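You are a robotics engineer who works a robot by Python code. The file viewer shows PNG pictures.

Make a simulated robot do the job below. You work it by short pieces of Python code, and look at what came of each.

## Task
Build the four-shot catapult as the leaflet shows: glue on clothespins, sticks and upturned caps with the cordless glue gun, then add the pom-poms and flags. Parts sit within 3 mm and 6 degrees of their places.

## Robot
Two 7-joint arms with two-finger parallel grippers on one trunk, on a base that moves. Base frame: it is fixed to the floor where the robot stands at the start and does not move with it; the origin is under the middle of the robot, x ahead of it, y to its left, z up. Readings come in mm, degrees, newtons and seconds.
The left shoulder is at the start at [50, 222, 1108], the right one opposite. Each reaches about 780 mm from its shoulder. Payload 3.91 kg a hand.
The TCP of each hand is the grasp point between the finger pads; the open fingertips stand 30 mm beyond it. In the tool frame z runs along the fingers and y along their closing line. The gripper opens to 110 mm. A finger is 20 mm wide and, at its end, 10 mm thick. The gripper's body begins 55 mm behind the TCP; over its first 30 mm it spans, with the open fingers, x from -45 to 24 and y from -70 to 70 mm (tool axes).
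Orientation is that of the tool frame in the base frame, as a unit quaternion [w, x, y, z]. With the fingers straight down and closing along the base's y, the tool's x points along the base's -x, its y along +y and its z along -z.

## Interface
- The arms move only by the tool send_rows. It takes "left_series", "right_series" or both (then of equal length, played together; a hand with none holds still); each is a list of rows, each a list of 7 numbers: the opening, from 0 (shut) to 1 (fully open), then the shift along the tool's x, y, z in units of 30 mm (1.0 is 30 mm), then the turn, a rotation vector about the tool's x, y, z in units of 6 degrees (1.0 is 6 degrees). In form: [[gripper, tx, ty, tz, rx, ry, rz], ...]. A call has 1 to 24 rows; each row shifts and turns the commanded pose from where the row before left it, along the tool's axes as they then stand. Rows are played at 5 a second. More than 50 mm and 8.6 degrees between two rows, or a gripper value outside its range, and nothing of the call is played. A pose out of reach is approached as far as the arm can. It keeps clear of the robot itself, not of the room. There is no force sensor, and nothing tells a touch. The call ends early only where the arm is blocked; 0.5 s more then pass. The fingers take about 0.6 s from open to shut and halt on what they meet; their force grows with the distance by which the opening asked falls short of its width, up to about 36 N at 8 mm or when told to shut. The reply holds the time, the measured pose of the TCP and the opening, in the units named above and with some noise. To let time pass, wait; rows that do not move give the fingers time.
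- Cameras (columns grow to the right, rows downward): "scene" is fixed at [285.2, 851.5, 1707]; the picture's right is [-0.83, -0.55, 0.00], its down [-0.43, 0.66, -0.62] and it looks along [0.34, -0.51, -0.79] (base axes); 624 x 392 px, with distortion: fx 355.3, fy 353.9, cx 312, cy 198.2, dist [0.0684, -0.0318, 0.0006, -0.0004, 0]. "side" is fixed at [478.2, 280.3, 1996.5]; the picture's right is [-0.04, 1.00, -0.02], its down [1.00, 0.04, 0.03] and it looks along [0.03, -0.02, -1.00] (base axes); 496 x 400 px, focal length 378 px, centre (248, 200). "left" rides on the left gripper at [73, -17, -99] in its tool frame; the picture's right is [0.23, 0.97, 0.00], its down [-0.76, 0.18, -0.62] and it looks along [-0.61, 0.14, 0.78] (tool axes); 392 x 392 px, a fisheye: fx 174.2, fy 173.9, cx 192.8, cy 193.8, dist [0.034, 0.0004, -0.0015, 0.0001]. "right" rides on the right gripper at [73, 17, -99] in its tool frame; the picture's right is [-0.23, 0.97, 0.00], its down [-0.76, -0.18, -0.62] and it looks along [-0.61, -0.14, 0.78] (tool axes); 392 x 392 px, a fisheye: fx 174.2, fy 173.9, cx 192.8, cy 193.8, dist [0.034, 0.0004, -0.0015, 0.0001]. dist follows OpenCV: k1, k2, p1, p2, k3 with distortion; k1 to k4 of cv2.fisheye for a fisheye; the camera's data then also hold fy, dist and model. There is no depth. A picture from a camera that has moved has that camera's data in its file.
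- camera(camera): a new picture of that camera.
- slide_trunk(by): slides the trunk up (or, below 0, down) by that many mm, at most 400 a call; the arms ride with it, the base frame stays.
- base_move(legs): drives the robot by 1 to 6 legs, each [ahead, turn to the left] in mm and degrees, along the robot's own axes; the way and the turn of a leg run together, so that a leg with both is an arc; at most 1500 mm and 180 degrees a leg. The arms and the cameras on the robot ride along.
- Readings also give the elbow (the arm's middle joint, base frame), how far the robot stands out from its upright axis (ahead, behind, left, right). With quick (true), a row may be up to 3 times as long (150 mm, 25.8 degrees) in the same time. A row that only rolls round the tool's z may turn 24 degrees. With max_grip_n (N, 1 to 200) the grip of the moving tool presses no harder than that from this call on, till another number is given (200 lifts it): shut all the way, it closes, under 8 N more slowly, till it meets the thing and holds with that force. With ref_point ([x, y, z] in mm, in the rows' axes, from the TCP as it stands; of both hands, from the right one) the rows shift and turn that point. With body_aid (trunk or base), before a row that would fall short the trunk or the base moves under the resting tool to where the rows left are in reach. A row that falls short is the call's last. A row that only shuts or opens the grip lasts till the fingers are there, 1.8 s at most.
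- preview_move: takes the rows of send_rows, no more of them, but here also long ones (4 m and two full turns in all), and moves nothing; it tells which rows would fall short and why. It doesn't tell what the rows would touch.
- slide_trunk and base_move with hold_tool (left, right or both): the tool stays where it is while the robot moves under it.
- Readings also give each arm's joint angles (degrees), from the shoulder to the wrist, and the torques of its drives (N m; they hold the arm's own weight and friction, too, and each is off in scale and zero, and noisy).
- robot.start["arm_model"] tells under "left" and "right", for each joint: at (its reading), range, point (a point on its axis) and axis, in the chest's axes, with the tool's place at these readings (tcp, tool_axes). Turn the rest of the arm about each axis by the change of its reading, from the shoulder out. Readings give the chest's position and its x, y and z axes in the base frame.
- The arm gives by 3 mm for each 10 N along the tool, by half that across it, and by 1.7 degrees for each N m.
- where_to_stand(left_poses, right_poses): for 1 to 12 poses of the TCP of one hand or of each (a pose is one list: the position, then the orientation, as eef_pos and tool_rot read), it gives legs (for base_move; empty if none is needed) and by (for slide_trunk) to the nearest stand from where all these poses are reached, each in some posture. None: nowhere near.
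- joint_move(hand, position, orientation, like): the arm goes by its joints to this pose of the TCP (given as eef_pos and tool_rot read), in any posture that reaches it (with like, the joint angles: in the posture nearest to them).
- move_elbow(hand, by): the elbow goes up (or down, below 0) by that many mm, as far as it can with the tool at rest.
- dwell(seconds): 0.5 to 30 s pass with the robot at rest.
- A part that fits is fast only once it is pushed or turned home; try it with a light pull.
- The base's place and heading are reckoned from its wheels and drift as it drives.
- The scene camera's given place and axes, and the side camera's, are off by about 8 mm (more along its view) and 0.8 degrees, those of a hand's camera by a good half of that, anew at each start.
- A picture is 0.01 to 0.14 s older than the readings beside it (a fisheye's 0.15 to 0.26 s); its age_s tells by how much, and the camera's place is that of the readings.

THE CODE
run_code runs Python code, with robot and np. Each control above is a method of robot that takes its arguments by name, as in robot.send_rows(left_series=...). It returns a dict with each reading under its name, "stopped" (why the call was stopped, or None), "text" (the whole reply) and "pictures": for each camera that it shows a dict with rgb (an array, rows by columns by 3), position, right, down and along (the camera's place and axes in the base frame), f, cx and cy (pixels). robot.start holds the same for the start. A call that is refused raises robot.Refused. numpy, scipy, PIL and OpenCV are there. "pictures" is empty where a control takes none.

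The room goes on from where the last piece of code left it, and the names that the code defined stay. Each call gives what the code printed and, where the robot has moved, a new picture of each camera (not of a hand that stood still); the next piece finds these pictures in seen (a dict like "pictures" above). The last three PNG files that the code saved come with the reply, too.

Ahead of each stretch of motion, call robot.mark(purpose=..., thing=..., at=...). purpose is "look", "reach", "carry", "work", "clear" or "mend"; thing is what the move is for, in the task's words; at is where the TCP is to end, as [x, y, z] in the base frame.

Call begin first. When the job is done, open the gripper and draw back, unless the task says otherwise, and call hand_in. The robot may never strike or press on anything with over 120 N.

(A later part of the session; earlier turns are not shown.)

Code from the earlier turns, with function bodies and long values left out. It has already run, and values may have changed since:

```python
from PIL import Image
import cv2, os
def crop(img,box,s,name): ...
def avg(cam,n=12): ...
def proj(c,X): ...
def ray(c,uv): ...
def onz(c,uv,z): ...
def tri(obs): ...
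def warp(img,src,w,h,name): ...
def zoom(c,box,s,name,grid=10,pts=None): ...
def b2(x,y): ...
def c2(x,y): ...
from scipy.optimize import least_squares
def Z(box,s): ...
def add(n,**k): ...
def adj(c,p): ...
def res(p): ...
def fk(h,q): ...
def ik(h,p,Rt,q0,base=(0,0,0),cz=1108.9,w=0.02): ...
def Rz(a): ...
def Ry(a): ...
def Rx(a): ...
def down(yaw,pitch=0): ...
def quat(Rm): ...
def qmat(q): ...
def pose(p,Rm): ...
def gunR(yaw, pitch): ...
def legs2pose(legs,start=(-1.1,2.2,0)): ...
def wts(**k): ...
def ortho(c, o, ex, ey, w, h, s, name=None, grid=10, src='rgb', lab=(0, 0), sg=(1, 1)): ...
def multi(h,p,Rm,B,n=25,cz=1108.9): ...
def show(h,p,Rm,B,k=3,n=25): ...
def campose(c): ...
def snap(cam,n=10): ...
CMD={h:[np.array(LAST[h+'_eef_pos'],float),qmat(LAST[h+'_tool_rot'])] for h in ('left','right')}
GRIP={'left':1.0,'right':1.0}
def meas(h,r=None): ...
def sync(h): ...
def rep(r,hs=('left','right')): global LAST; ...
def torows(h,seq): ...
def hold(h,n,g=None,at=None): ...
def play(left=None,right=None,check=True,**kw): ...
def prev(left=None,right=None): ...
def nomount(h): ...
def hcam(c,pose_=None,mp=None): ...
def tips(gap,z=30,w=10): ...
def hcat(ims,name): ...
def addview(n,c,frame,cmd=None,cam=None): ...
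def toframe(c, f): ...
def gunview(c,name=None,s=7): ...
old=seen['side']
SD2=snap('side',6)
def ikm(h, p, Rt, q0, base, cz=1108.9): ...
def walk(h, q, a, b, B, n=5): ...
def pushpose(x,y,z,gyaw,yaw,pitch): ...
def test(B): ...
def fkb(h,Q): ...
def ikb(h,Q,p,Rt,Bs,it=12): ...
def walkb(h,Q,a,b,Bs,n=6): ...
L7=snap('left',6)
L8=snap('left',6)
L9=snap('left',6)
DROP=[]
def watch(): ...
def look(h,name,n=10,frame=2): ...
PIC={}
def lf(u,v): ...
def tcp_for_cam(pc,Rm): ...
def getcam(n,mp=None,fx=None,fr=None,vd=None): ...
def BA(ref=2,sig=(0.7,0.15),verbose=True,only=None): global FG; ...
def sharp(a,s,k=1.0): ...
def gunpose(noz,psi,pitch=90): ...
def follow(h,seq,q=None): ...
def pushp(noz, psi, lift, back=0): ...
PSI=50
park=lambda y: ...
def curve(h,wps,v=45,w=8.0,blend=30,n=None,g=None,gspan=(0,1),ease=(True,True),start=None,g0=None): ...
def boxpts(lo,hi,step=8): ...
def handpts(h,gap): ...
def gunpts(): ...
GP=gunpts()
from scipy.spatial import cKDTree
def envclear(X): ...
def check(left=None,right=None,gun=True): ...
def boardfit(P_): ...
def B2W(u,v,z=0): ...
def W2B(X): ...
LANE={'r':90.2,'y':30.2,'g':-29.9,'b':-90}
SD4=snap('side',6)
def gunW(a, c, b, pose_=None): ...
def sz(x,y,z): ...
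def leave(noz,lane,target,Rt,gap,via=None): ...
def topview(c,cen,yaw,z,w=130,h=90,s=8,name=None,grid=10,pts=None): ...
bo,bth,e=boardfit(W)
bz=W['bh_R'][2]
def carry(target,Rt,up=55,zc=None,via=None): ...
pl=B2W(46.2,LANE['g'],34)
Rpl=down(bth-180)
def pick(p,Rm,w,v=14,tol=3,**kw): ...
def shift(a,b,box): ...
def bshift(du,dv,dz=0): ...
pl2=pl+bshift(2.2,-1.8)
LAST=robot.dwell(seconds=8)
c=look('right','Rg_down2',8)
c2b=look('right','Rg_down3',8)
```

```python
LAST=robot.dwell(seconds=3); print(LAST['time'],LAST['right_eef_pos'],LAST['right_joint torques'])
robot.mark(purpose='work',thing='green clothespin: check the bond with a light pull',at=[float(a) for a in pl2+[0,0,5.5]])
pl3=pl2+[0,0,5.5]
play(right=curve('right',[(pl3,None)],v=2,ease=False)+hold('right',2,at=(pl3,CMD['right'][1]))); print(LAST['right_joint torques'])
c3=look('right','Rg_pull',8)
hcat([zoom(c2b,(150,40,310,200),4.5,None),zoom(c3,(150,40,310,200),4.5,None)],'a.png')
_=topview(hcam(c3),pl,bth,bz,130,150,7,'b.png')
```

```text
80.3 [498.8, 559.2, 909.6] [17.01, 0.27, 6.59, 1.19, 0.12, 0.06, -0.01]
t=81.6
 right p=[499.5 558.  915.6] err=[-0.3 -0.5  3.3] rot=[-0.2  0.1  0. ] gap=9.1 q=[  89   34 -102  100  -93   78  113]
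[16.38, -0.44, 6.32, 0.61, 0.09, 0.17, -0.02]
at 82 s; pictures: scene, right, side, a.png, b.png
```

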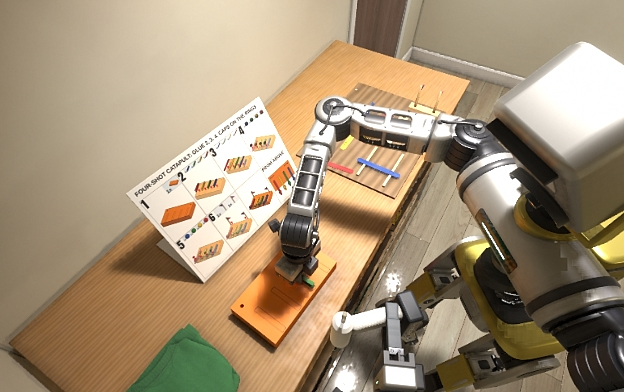

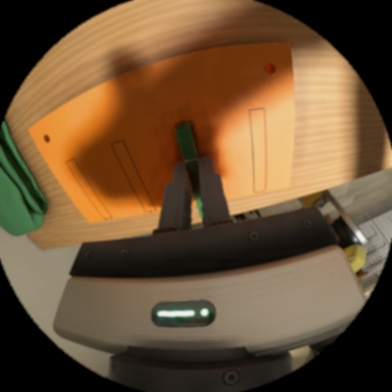

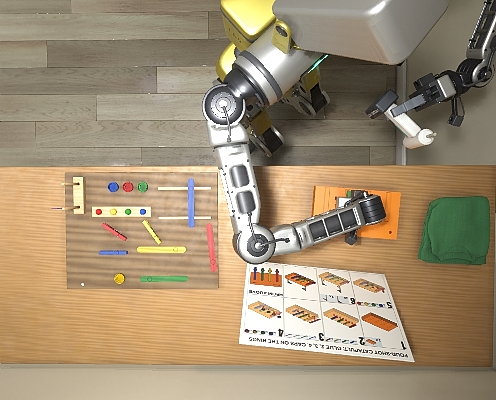

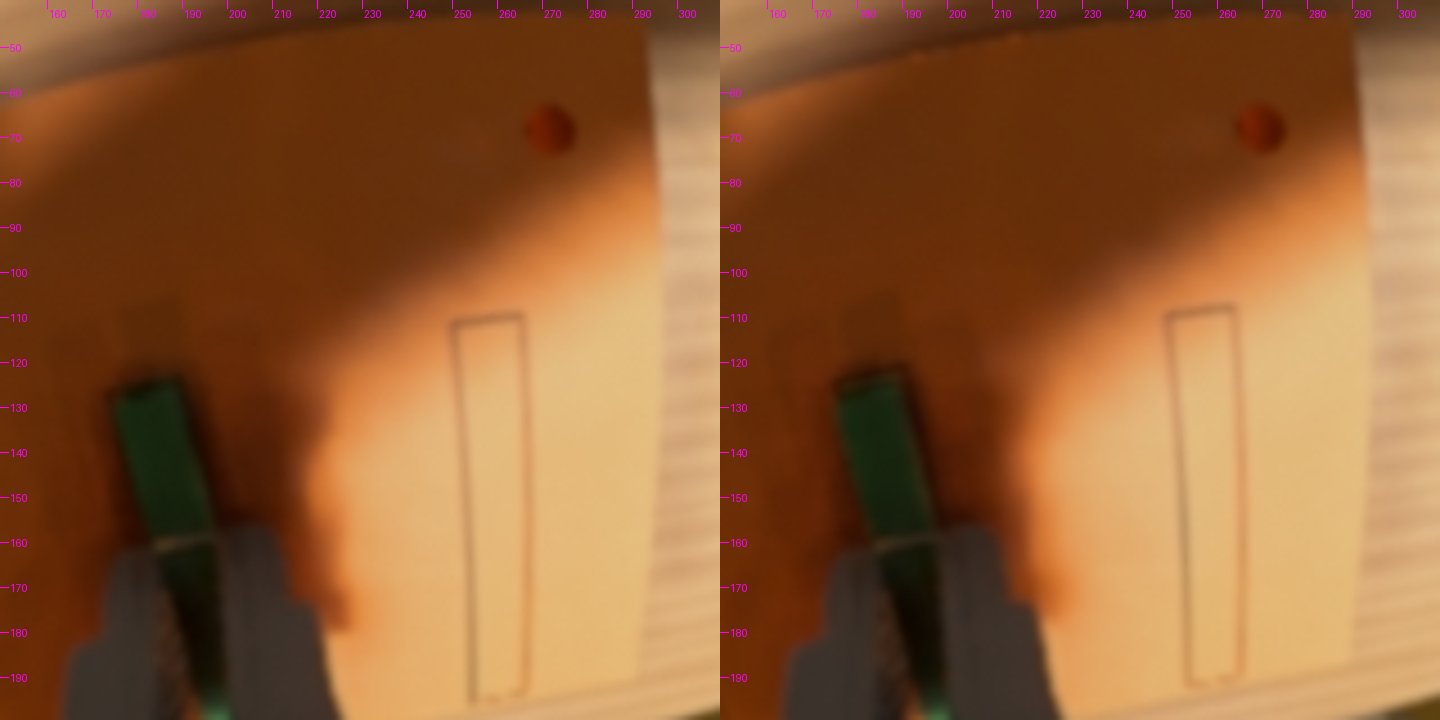

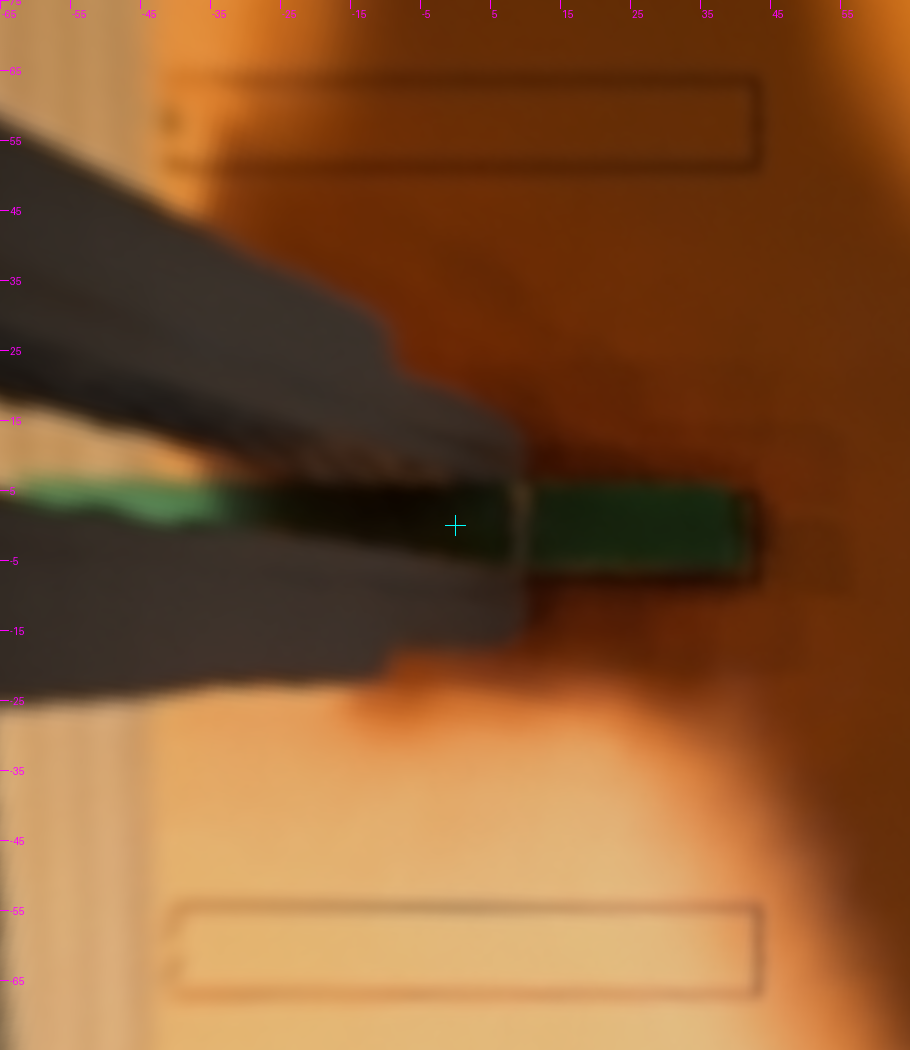

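```python
print(LAST['text'][-300:])
CMD['right'][0]=CMD['right'][0]+[0,0,2.6]
def go(left=None,right=None,settle=1,**kw):
    f=lambda s:None if s is None else list(s)
    left,right=f(left),f(right); N=max(len(s) for s in (left,right) if s)
    for s in (left,right):
        if s: s+=[s[-1]]*(N+settle-len(s))
    return play(left=left,right=right,**kw)
pa=pl+bshift(-8,16,10)
robot.mark(purpose='mend',thing='green clothespin: see the glue under it',at=[float(a) for a in pa])
go(right=curve('right',[(CMD['right'][0]+[0,0,6],None),(pa,None)],v=10,blend=5))
c4=look('right','Rg_dot',24); SC5=snap('scene',8)
dotw=B2W(51.5,LANE['g']-2)
def gain(im,k): return Image.fromarray(np.clip(np.array(im).astype(float)*k,0,255).astype(np.uint8))
hcat([gain(topview(hcam(PIC['R9']),dotw,bth,bz+1,30,30,16,grid=0),1),gain(topview(hcam(c4),dotw,bth,bz+1,30,30,16,grid=0),1.8)],'a.png')
_=topview(hcam(c4),pl,bth,bz,130,150,7,'b.png')
```

```text
w a turn about the tool's z of: [60.0, -280.0]
trunk travel left (down, up): [-412.0, 70.0]
robot x, y, heading: [106.0, 327.9, 46.1]
stands out: [498.0, 293.0, 551.0, 438.0]
chest position: [106.2, 328.4, 1172.9]
chest axes: [[0.6946, 0.7194, -0.0002], [-0.7194, 0.6946, 0.0], [0.0002, 0.0002, 1.0]]
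t=82.8
 right p=[488.5 575.5 920.9] err=[-1.4 -1.  -0.7] rot=[-0.2  0.1 -0.1] gap=9.1 q=[  89   30 -101   97  -92   79  114]
at 83 s; pictures: scene, right, side, a.png, b.png
```

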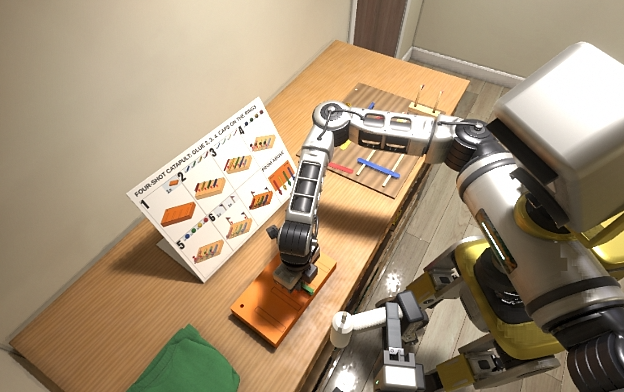

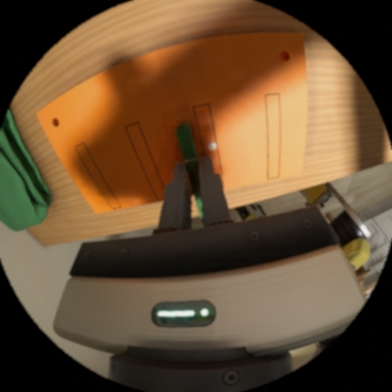

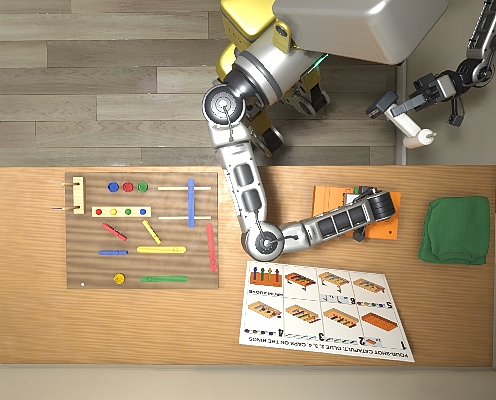

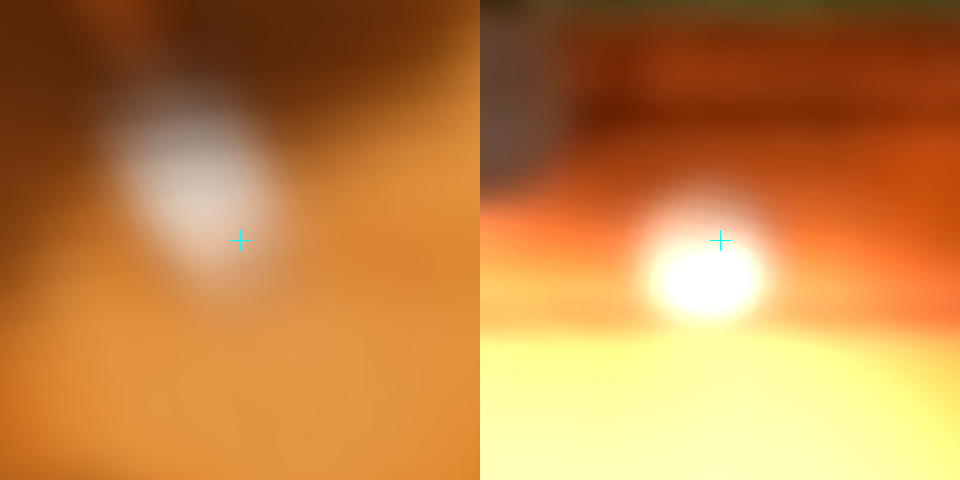

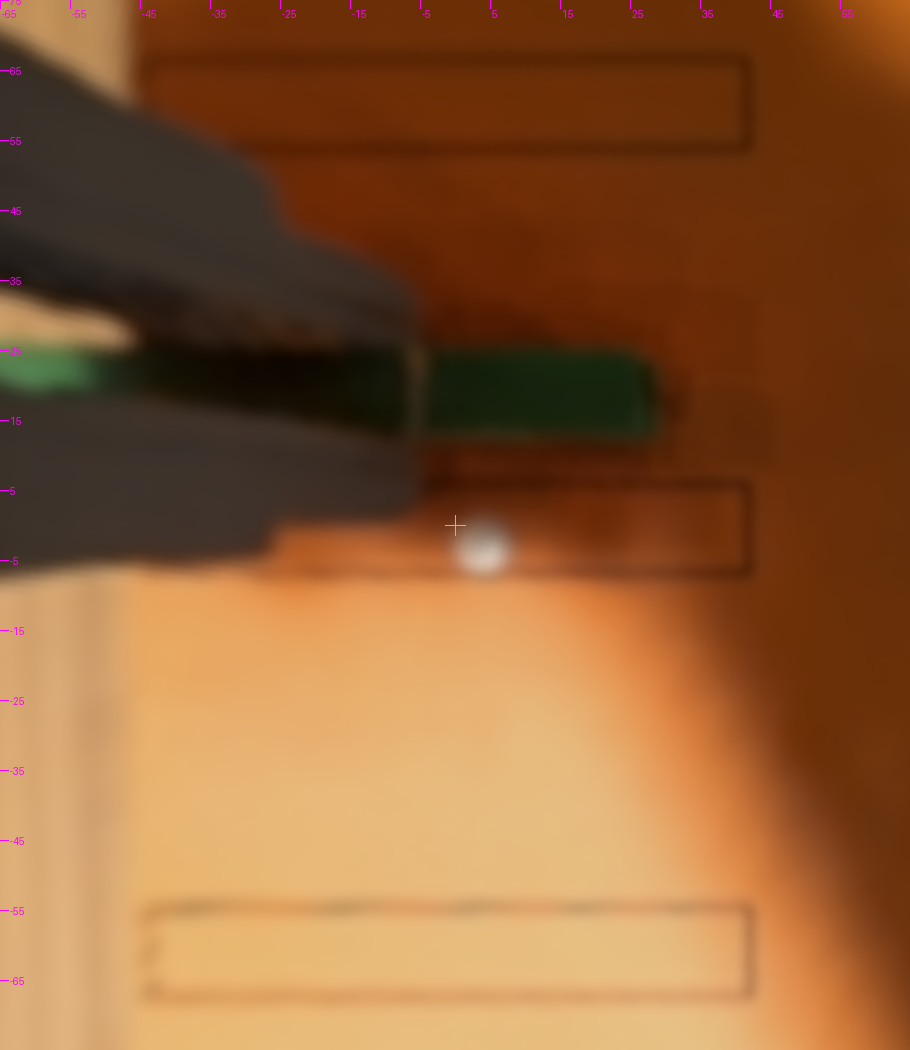

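```python
print(LAST['text']); print([k for k in LAST if k not in robot.start])
print([a for a in dir(robot) if not a.startswith('_')])
def jtf(h,F):
    q=np.array([LAST[h+'_joint angles']]); a,b,Pj,Aj=fkb(h,q); return (np.cross(Aj[0],a[0]-Pj[0])@(Rz(-46.1)@np.array(F,float)))/1000
print(jtf('right',[0,0,-7]).round(2))
ims=[zoom(d[1],(0,0,13,13),12,None,grid=0) for d in DROP]+[zoom(snap('side',6)['rgb'][278:291,76:89],(0,0,13,13),12,None,grid=0)]
hcat(ims,'a.png'); print([d[0] for d in DROP])
```

```text
time: 82.8
left_eef_pos: [262.2, 614.7, 1098.2]
left_tool_rot: [0.685, 0.682, 0.181, 0.183]
left_finger_gap: 31.6
left_joint angles: [102.4, 63.5, -120.3, 119.6, 10.7, 53.3, -24.6]
left_joint torques: [9.19, -1.22, 5.79, 0.98, 1.18, 0.71, 0.01]
left_elbow: [-105.6, 802.9, 1196.1]
right_eef_pos: [488.5, 575.5, 920.9]
right_tool_rot: [0.002, 1.0, -0.009, -0.001]
right_finger_gap: 9.1
right_joint angles: [89.3, 30.4, -100.6, 97.1, -91.7, 79.3, 113.8]
right_joint torques: [17.26, 1.3, 6.87, 0.77, 0.05, 0.1, -0.08]
right_elbow: [581.1, 309.7, 1164.4]
right joints allow a turn about the tool's z of: [50.0, -280.0]
trunk travel left (down, up): [-412.0, 70.0]
robot x, y, heading: [106.0, 327.9, 46.1]
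stands out: [504.0, 293.0, 551.0, 420.0]
chest position: [106.1, 328.3, 1172.8]
chest axes: [[0.6946, 0.7194, -0.0001], [-0.7194, 0.6946, 0.0], [0.0001, 0.0001, 1.0]]
["right joints allow a turn about the tool's z of"]
['Refused', 'start']
[-2.76  0.01 -2.12 -0.04 -0.01 -0.    0.  ]
[18.3, 19.6, 30.5, 34.9, 45.2]
at 83 s; pictures: a.png
```

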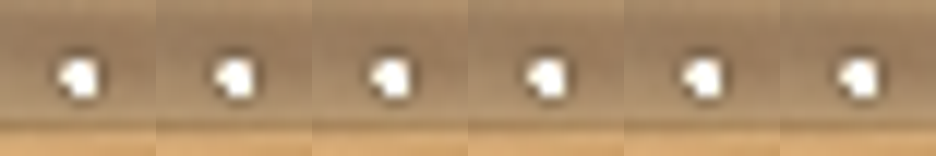

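```python
now=snap('side',8)
L_=[(12.9,old['rgb'][278:291,76:89]),(13.5,SD2['rgb'][278:291,76:89])]+[(d[0],d[1]) for d in DROP]+[(48.5,SD4['rgb'][278:291,76:89]),(82.8,now['rgb'][278:291,76:89])]
for t,a in L_:
    a=a.astype(float); bg=np.r_[a[4:9,:2].reshape(-1,3),a[4:9,-2:].reshape(-1,3)].mean(0); print(t,bg.round(),(a[3:10,3:10]-bg).sum((0,1)).round(),a[5:8,5:8,2].ravel())
for n,cc in (('L7',L7),('L8',L8),('L9',L9)):
    a=cc['f32'][165:190,65:90].reshape(-1,3); print(n,a[np.argsort(-a[:,2])[:4]].mean(0).round())
for n in ('R9','Rg_dot'):
    cc=hcam(PIC[n]); u,v=proj(cc,dotw)[0].round().astype(int); a=cc['f32'][v-5:v+6,u-5:u+6].reshape(-1,3); print(n,a[np.argsort(-a[:,2])[:3]].mean(0).round(),a[np.argsort(-(a[:,0]-a[:,2]))[:3]].mean(0).round())
```

```text
12.9 [143. 117.  89.] [1231. 1364. 1376.] [153. 255. 161. 227. 247. 254.  88. 250. 232.]
13.5 [142. 116.  88.] [1283. 1398. 1417.] [153. 255. 161. 226. 249. 255.  87. 252. 233.]
18.3 [163. 134. 102.] [389. 642. 867.] [158. 255. 197. 226. 249. 253.  89. 252. 235.]
19.6 [163. 133. 101.] [379. 645. 863.] [157. 255. 197. 226. 248. 253.  90. 252. 234.]
30.5 [164. 134. 102.] [378. 639. 845.] [156. 255. 200. 225. 248. 253.  90. 253. 237.]
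34.9 [164. 134. 102.] [381. 642. 848.] [156. 255. 200. 226. 248. 253.  90. 253. 237.]
45.2 [164. 134. 102.] [382. 640. 843.] [156. 255. 200. 226. 247. 253.  91. 253. 236.]
48.5 [163. 134. 102.] [378. 644. 859.] [157. 255. 200. 226. 248. 253.  90. 252. 237.]
82.8 [163. 134. 102.] [373. 650. 854.] [156. 255. 200. 225. 248. 253.  90. 252. 237.]
L7 [250. 248. 239.]
L8 [252. 250. 244.]
L9 [245. 229. 209.]
R9 [219. 197. 179.] [227. 149.  64.]
Rg_dot [211. 189. 170.] [189. 115.  68.]
at 83 s; pictures: none, as the robot has not moved
```

```python
pl2=pl+bshift(1.3,-1.2); pl2[2]=905.2
robot.mark(purpose='mend',thing='green clothespin: press it on the glue',at=[float(a) for a in pl2])
go(right=curve('right',[(pl2+[0,0,12],None),(pl2,None)],v=[10,4],blend=3),settle=2); print(LAST['right_joint torques'])
c1=look('right','Rg_down4',8)
play(right=hold('right',15)); print(LAST['right_joint torques'])
c2b=look('right','Rg_down5',8)
hcat([topview(hcam(c1),pl,bth,bz,110,140,6),topview(hcam(c2b),pl,bth,bz,110,140,6)],'a.png')
```

```text
t=84.7
 right p=[497.8 559.  909.4] err=[-1.1 -0.1  4.2] rot=[-0.2 -0.5 -0.2] gap=9.1 q=[  88   34 -102  100  -94   78  114]
[13.74, 0.11, 4.11, 0.35, -0.01, -0.27, -0.08]
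t=87.8
 right p=[498.2 559.5 909.4] err=[-0.7  0.4  4.2] rot=[-0.1 -0.5 -0.1] gap=9.1 q=[  88   34 -102  100  -94   78  114]
[13.49, 0.82, 4.28, 0.67, 0.16, -0.11, -0.06]
at 88 s; pictures: scene, right, side, a.png
```

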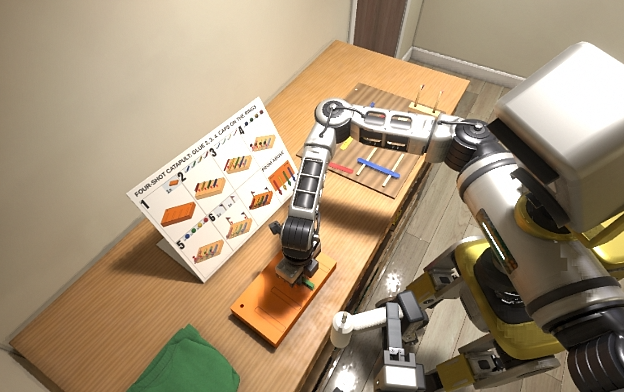

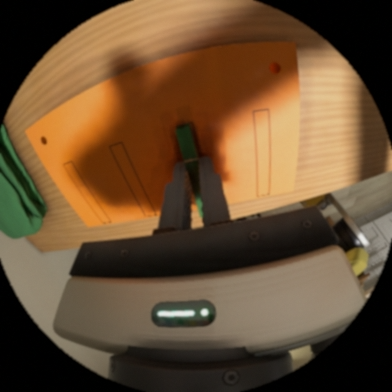

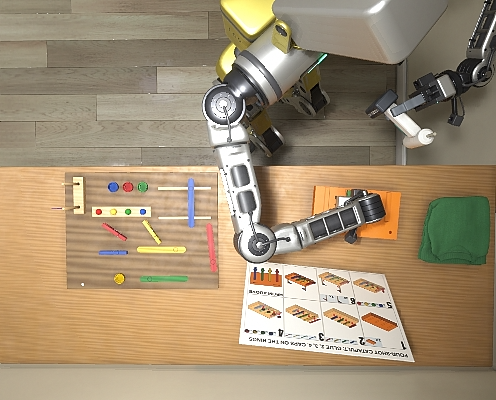

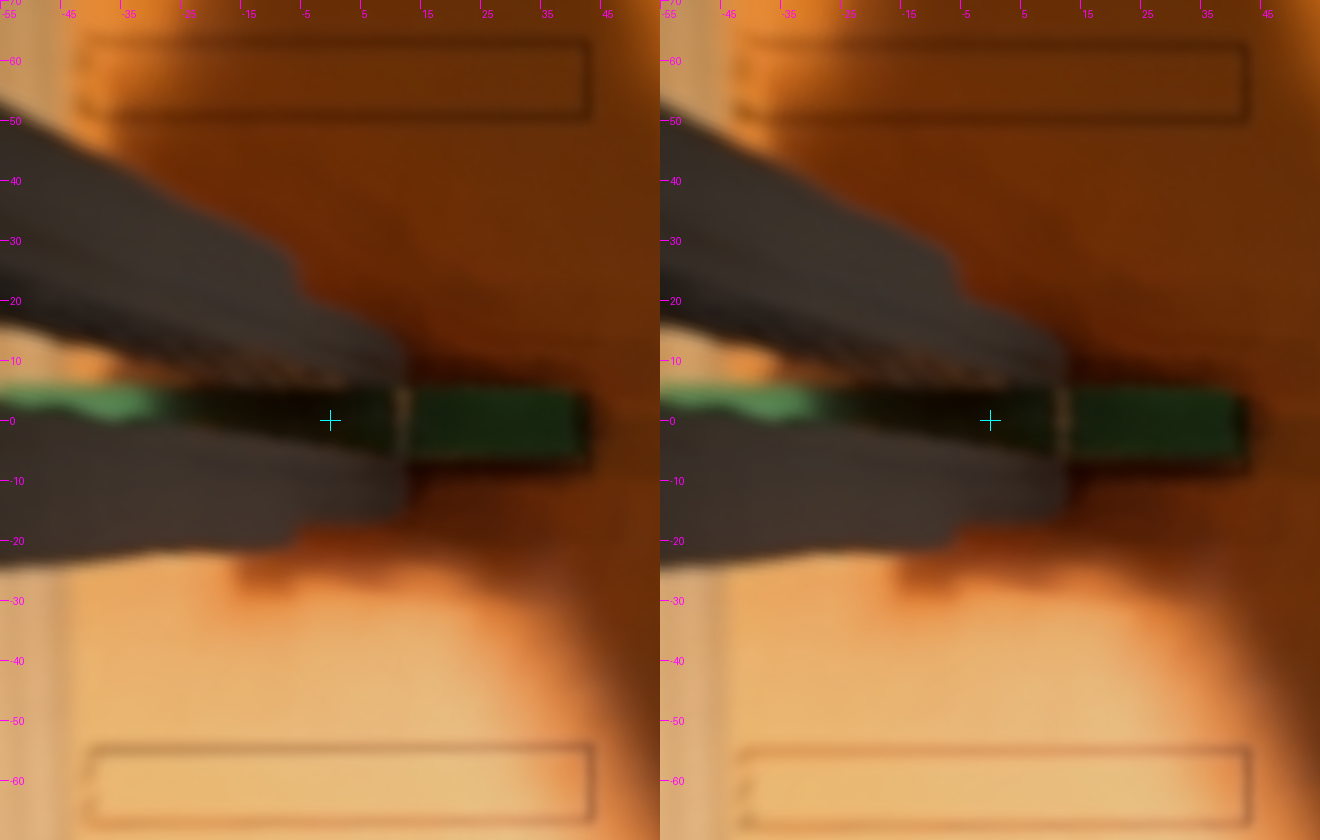

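```python
pl3=pl2.copy(); pl3[2]=912.2
robot.mark(purpose='work',thing='green clothespin: check the bond with a light pull',at=[float(a) for a in pl3])
go(right=curve('right',[(pl3,None)],v=2.5,ease=False),settle=2); print(LAST['right_joint torques'])
c3=look('right','Rg_pull2',8)
hcat([zoom(c2b,(150,40,310,200),4.5,None),zoom(c3,(150,40,310,200),4.5,None)],'a.png')
```

```text
t=89.0
 right p=[498.2 558.3 911.2] err=[-0.7 -0.8 -1. ] rot=[-0.1  0.2  0. ] gap=9.1 q=[  88   34 -101  100  -93   78  113]
[17.91, 0.61, 6.56, 1.08, 0.11, 0.24, -0.08]
at 89 s; pictures: scene, right, side, a.png
```

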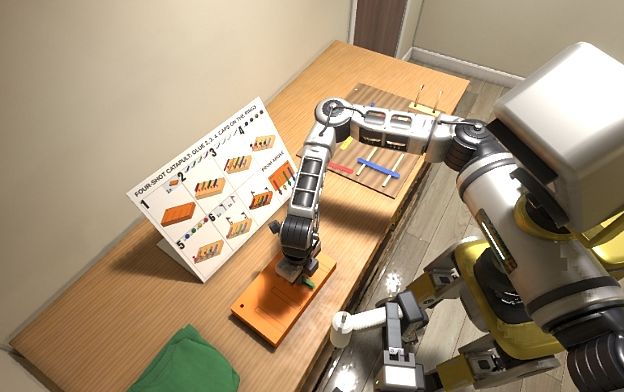

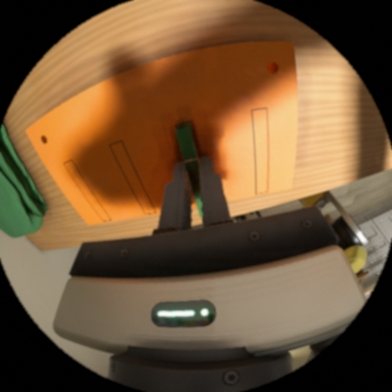

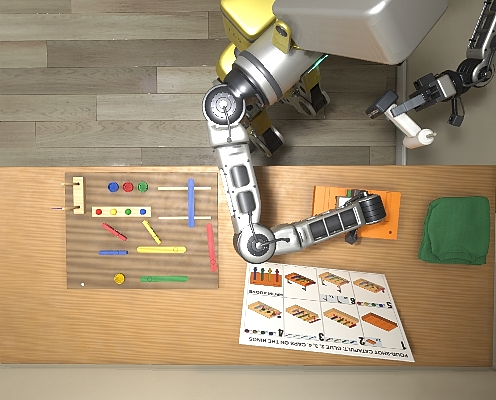

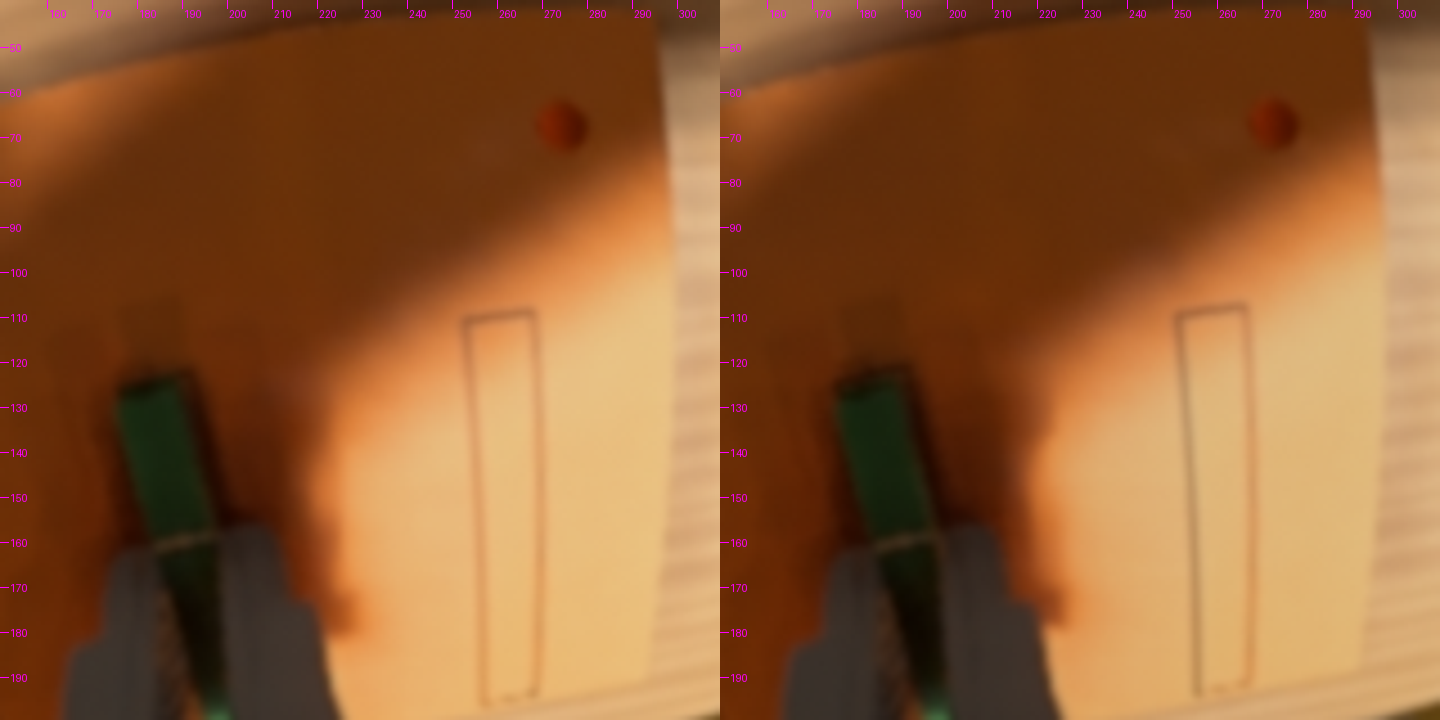

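```python
CMD['right']=[CMD['right'][0]-[0,0,0.6],CMD['right'][1].copy()]
def play(left=None,right=None,**kw):
    S={h:[(np.array(p,float),np.array(Rm),g) for p,Rm,g in s] for h,s in (('left',left),('right',right)) if s}
    N=max(len(s) for s in S.values())
    for s in S.values(): s+=[s[-1]]*(N-len(s))
    k=int(np.ceil(N/24)); cuts=np.linspace(0,N,k+1).round().astype(int)
    for a,b in zip(cuts[:-1],cuts[1:]):
        args={h+'_series':torows(h,s[a:b]) for h,s in S.items()}
        r=robot.send_rows(**args,**kw)
        for h,s in S.items(): CMD[h]=[s[b-1][0].copy(),s[b-1][1].copy()]; GRIP[h]=s[b-1][2]
        if r['stopped']:
            rep(r,list(S)); print(r['text']); raise RuntimeError('stopped')
    rep(r,list(S)); print('  tq',np.round(r['right_joint torques'][:4],1)); return r
HELD=[None]
def check(left=None,right=None,gun=True,gap=None,held=None):
    S={'left':list(left or hold('left',1)),'right':list(right or hold('right',1))}; N=max(map(len,S.values())); best={}
    for s_ in S.values(): s_+=[s_[-1]]*(N-len(s_))
    for i in range(N):
        X={}
        for h in S:
            p,Rm,g=S[h][i]; P_=handpts(h,32 if (h=='left' and gun) else max(g*110,gap or 0))
            if h=='left' and gun: P_=np.vstack([P_,GP])
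            if h=='right' and held is not None: P_=np.vstack([P_,held])
            X[h]=P_@Rm.T+p
            for k,v in envclear(X[h]).items():
                if v<best.get(h[0]+' '+k,(1e9,))[0]: best[h[0]+' '+k]=(round(v),i)
        d,j=cKDTree(X['left']).query(X['right']); k=d.argmin()
        if d[k]<best.get('hands',(1e9,))[0]: best['hands']=(round(d[k]),i,((X['right'][k]-S['right'][i][0])@S['right'][i][1]).round())
    print(N,'rows',{k:v for k,v in best.items() if v[0]<100})
NOZOFF=bshift(2.0,-1.8)   # where the dot lands, from the aimed point
def pushq(noz,pt,pitch,lift,back=0,b=55,lat=1.0,dyaw=0):
    # the tool point pt goes under the trigger; lift=0 just touches it
    Rm=down(PSI-270+dyaw,pitch); G=Rz(PSI)
    q=np.array(noz,float)+NOZOFF*.5-b*G[:,0]+(lat-back)*G[:,1]+[0,0,70.3+1+lift]
    return q-Rm@np.array(pt,float),Rm
PINP=boxpts(np.array([-44,-5.5,13]),np.array([40,5.5,31]),4)
tail=(-43.6,0,13.1)
noz=B2W(38,LANE['g'],4)-NOZOFF
for T_ in (22,28,34):
    s2=curve('right',[pushq(noz,tail,T_,-6)],v=12,start=pushq(noz,tail,T_,-6,30)); s3=curve('right',[pushq(noz,tail,T_,10)],v=6,start=s2[-1])
    check([gunpose(noz,PSI)+(0,)],s2+s3,gap=9,held=PINP)
```

```text
8 rows {'l below': (6, 7), 'r below': (23, 3), 'hands': (1, 5, array([-45.,  56., -55.]))}
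8 rows {'l below': (6, 7), 'r below': (16, 3), 'hands': (1, 3, array([-45.,  56., -55.]))}
8 rows {'l below': (6, 7), 'r below': (9, 0), 'hands': (7, 3, array([-45.,  56., -55.]))}
at 89 s; pictures: none, as the robot has not moved
```

```python
def handpts(h,gap):
    sg=1 if h=='right' else -1; g=gap/2; o=[]
    for s_ in (1,-1):
        o.append(boxpts(np.array([-10,g,2]),np.array([10,g+11,30]),4)*[1,s_,1]); o.append(boxpts(np.array([-10,g,-55]),np.array([10,g+18,2]),5)*[1,s_,1])
    o.append(boxpts(np.array([-26,-72,-110]),np.array([26,72,-55]),6)); o.append(boxpts(np.array([-47,-26,-115]),np.array([-24,26,-60]),6)); o.append(boxpts(np.array([-42,-42,-230]),np.array([42,42,-110]),14))
    o.append(boxpts(np.array([52,17*sg-18,-135]),np.array([102,17*sg+18,-88])))
    return np.vstack(o)
T_=25
s2=curve('right',[pushq(noz,tail,T_,-6)],v=12,start=pushq(noz,tail,T_,-6,30)); s3=curve('right',[pushq(noz,tail,T_,10)],v=6,start=s2[-1])
check([gunpose(noz,PSI)+(0,)],s2+s3,gap=9,held=PINP)
pre=pushq(noz,tail,T_,-6,30); print(pre[0])
sr=curve('right',[(CMD['right'][0]+[0,0,30],None),(pre[0]+25*-Rz(PSI)[:,1]+[0,0,8],pre[1]),pre],v=[15,25,15],w=8.3,blend=15)
sl=hold('left',3)+curve('left',[gunpose(noz+[-60,35,70],PSI),gunpose(noz+[0,0,40],PSI),gunpose(noz,PSI)],v=[28,24,14])
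check(sl,sr,gap=9,held=PINP); _=prev(left=sl,right=sr+hold('right',4,at=pre)+s2+s3)
```

```text
8 rows {'l below': (6, 7), 'r below': (19, 0), 'hands': (10, 3, array([-47.,  26., -60.]))}
[509.77726799 471.66843365 940.32967114]
15 rows {'l below': (6, 14), 'r below': (12, 0), 'hands': (30, 14, array([-44.,   6.,  13.]))}
every row is in reach
at 89 s; pictures: scene, side
```

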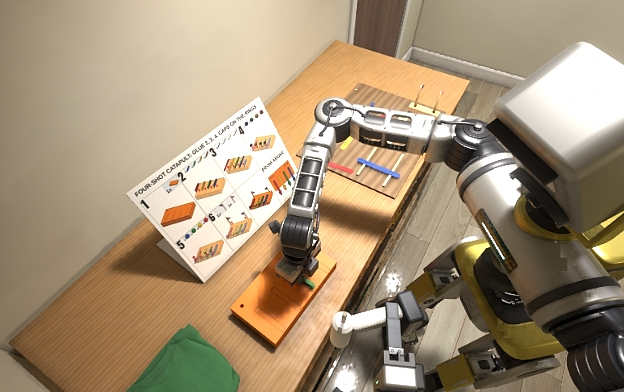

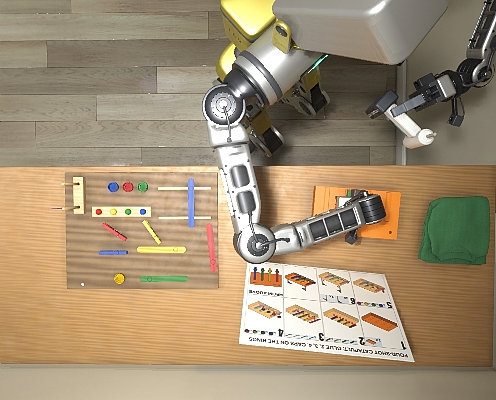

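```python
robot.mark(purpose='mend',thing='fresh glue for the green clothespin',at=[float(a) for a in s2[-1][0]])
sr2=sr+hold('right',max(0,len(sl)-1-len(sr)),at=pre)+s2
go(left=sl,right=sr2)
look('right','R11',10); look('left','L15',8); SC6=snap('scene',6)
tw=CMD['right'][0]+CMD['right'][1]@np.array(tail)
hcat([zoom(PIC['R11'],(90,60,290,260),3.6,None),zoom(PIC['L15'],(60,40,240,220),4,None,pts=proj(hcam(PIC['L15']),[tw]))],'a.png')
_=zoom(SC6,(260,200,370,300),9,'b.png',pts=proj(getcam('scene'),[tw]))
```

```text
t=93.0
 left p=[424.  508.7 990.6] err=[-0.2  1.3  0.5] rot=[-0.2 -0.2 -0.2] gap=31.6 q=[  77   25 -109   96   18   37  -39]
 right p=[486.7 490.  941.1] err=[-0.1 -1.   0.8] rot=[-0.3  0.3 -0.2] gap=9.1 q=[ 84  60 -95 116 -80  63 138]
  tq [12.3  0.5  6.8  1.8]
at 93 s; pictures: scene, right, left, side, a.png, b.png
```

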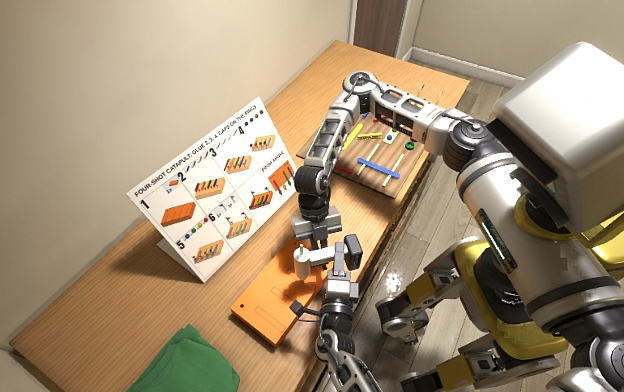

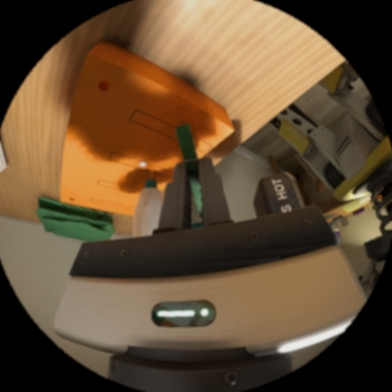

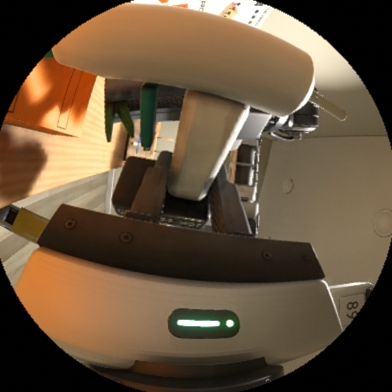

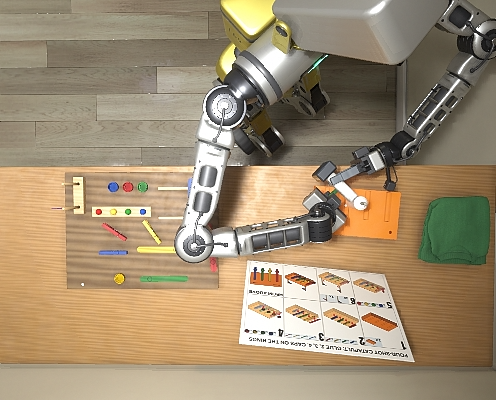

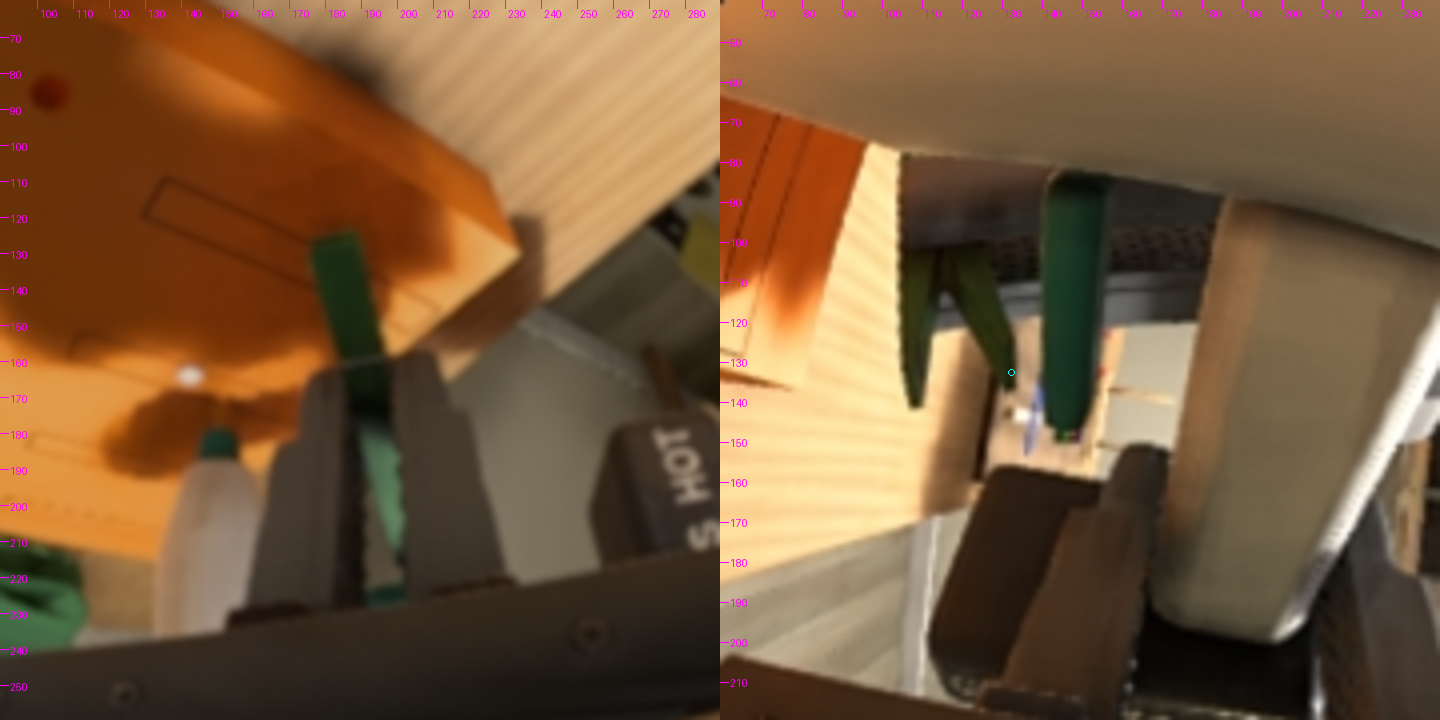

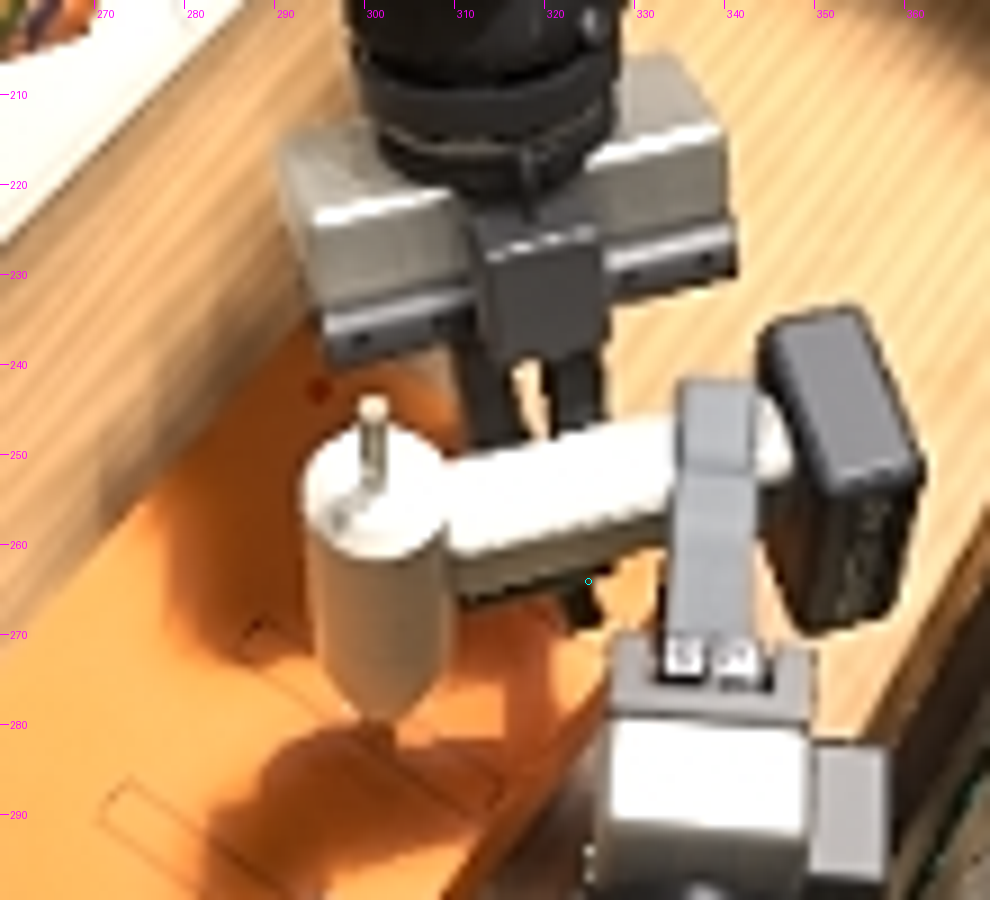

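```python
robot.mark(purpose='work',thing='glue gun trigger: glue for the green clothespin',at=[float(a) for a in s3[-1][0]])
go(right=s3); TG=LAST['time']
look('right','R12',8); look('left','L16',6)
hcat([zoom(PIC['R12'],(110,110,210,210),7.2,None),zoom(PIC['L16'],(60,40,240,220),4,None)],'a.png')
```

```text
t=94.1
 right p=[486.3 490.3 955.7] err=[-0.5 -0.7 -0.6] rot=[-0.5  0.  -0.2] gap=9.1 q=[ 86  60 -94 117 -79  65 139]
  tq [14.8  0.9  7.3  1.7]
at 94 s; pictures: scene, right, side, a.png
```

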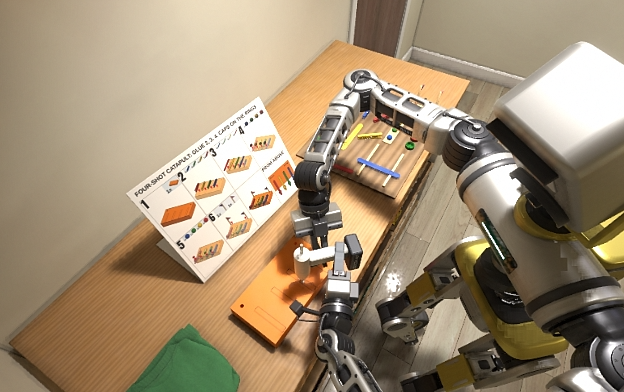

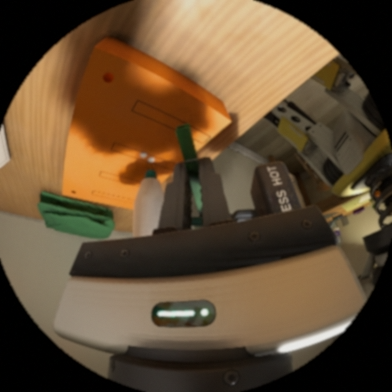

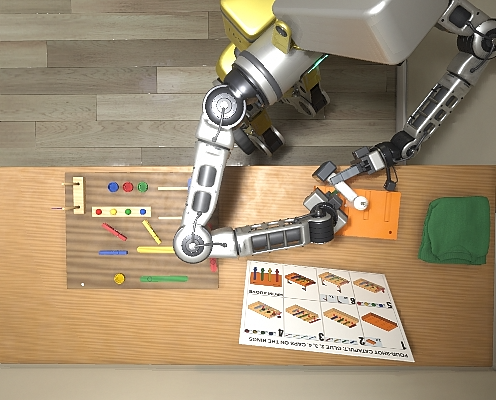

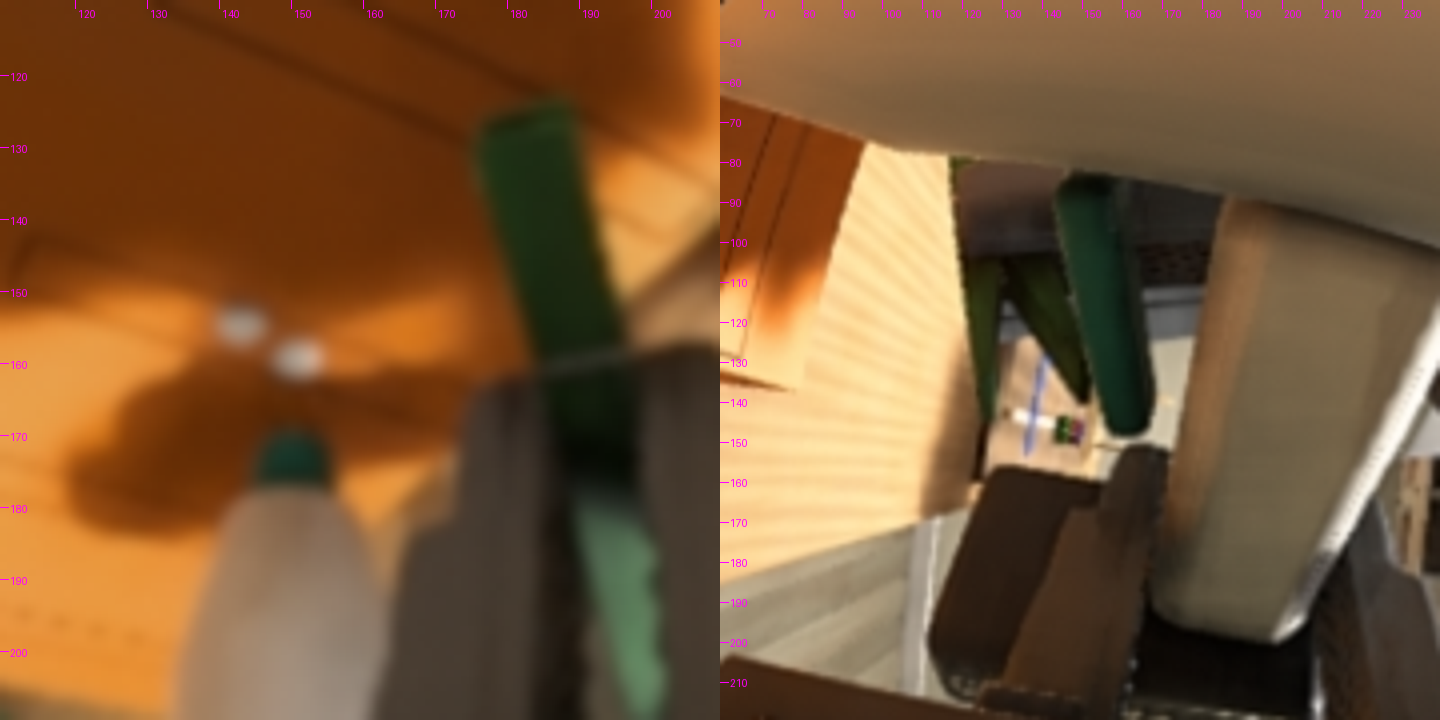

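```python
from scipy.ndimage import map_coordinates, gaussian_filter1d
def boardfix(cam,lanes='rygb',verbose=True):
    # where the board's outlines are seen, against the model: returns (du,dv,dtheta,dz) of the board as seen from the commanded hand pose
    img=cam['f32']; L=np.log(img[...,0]+img[...,1]+20); orange=(img[...,0]>1.15*img[...,1])&(img[...,1]>1.25*img[...,2])&(img[...,0]>55)
    orange=cv2.erode(orange.astype(np.uint8),np.ones((3,3),np.uint8)).astype(np.float32)
    segs=[]
    for k in lanes:
        v0=LANE[k]
        for s_ in (-1,1):
            for u in np.arange(14,84,10): segs.append(((u,v0+s_*6.3),(1,0),(0,1),5))
        segs.append(((89,v0),(0,1),(1,0),3.5))
    t=np.arange(-5,5.01,.1); cb=W2B(cam['position'])[0]; x=np.zeros(4)
    for it in range(2):
        A=[];b=[]
        for p,d,n,hl in segs:
            p=np.array(p,float); d=np.array(d,float); n=np.array(n,float)
            row=np.array([n[0],n[1],np.radians(1)*(n[1]*(p[0]-46)-n[0]*p[1]),n@(p-cb[:2])/cb[2]]); o=row@x
            tt=t if it==0 else t[np.abs(t)<=3.5]
            Q=p+np.linspace(-hl,hl,9)[:,None,None]*d+(tt+o)[None,:,None]*n; X=np.c_[Q.reshape(-1,2)@Rz(bth)[:2,:2].T+bo,np.full(Q.size//2,bz)]
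            uv=proj(cam,X)
            if map_coordinates(orange,[uv[:,1],uv[:,0]],order=1).min()<.9: continue
            pr=map_coordinates(L,[uv[:,1],uv[:,0]],order=3,prefilter=False).reshape(9,-1).mean(0)
            r2=gaussian_filter1d(pr,6,order=2,mode='nearest')*100; r2[:10]=r2[-10:]=0; i=r2.argmax()
            if r2[i]<0.012 or i<=10 or i>=len(tt)-11: continue
            A.append(row); b.append(tt[i]+o)
        if len(b)<5: print('boardfix: too few',len(b)); return None
        A=np.array(A); b=np.array(b)
        s=least_squares(lambda x:np.r_[(A@x-b)/.25,x/[4,4,1,3]],x,loss='cauchy'); x=s.x
    if verbose: print('board seen: du %.1f dv %.1f dth %.2f dz %.1f  n=%d ends=%d med %.2f'%(*x,len(b),(A[:,0]>0).sum(),np.median(np.abs(A@x-b))))
    return x
for n in ('Rg_hov','Rg_hov3','Rg_down2','Rg_dot'): print(n,end=' '); boardfix(hcam(PIC[n]))
def unpush(noz,lane,target,Rt):
    p,Rm=CMD['right']; lat=Rz(PSI)[:,1]
    sr=curve('right',[(p-10*lat+[0,0,-10],None),(p-26*lat+[0,0,-10],None)],v=[10,12],blend=6,ease=(True,False))
    sl=hold('left',1)+curve('left',[gunpose(noz+[-12,14,28],PSI),gunpose(noz+[-80,60,70],PSI),park(lane)],v=[18,40,40])
    sr+=curve('right',[((sr[-1][0]+target)/2+[15,-10,18],down(-205,13)),(target+[0,0,14],Rt),(target,None)],v=[16,22,12],w=8.3,start=sr[-1],ease=(False,True),blend=12)
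    return sl,sr
hov=pl+bshift(1.5,-1.6); hov[2]=917
sl,sr=unpush(noz,560,hov,Rpl); check(sl,sr,gap=9,held=PINP)
```

```text
Rg_hov board seen: du 0.0 dv -1.3 dth 0.19 dz -3.5  n=35 ends=4 med 0.06
Rg_hov3 board seen: du 0.1 dv -1.8 dth 0.09 dz 0.3  n=35 ends=4 med 0.09
Rg_down2 board seen: du -0.3 dv -0.7 dth 0.08 dz -0.0  n=33 ends=3 med 0.09
Rg_dot board seen: du -0.7 dv -0.4 dth 0.17 dz 1.3  n=48 ends=4 med 0.09
12 rows {'l below': (6, 0), 'r below': (10, 11), 'hands': (14, 0, array([-44.,  -2.,  13.]))}
at 94 s; pictures: none, as the robot has not moved
```

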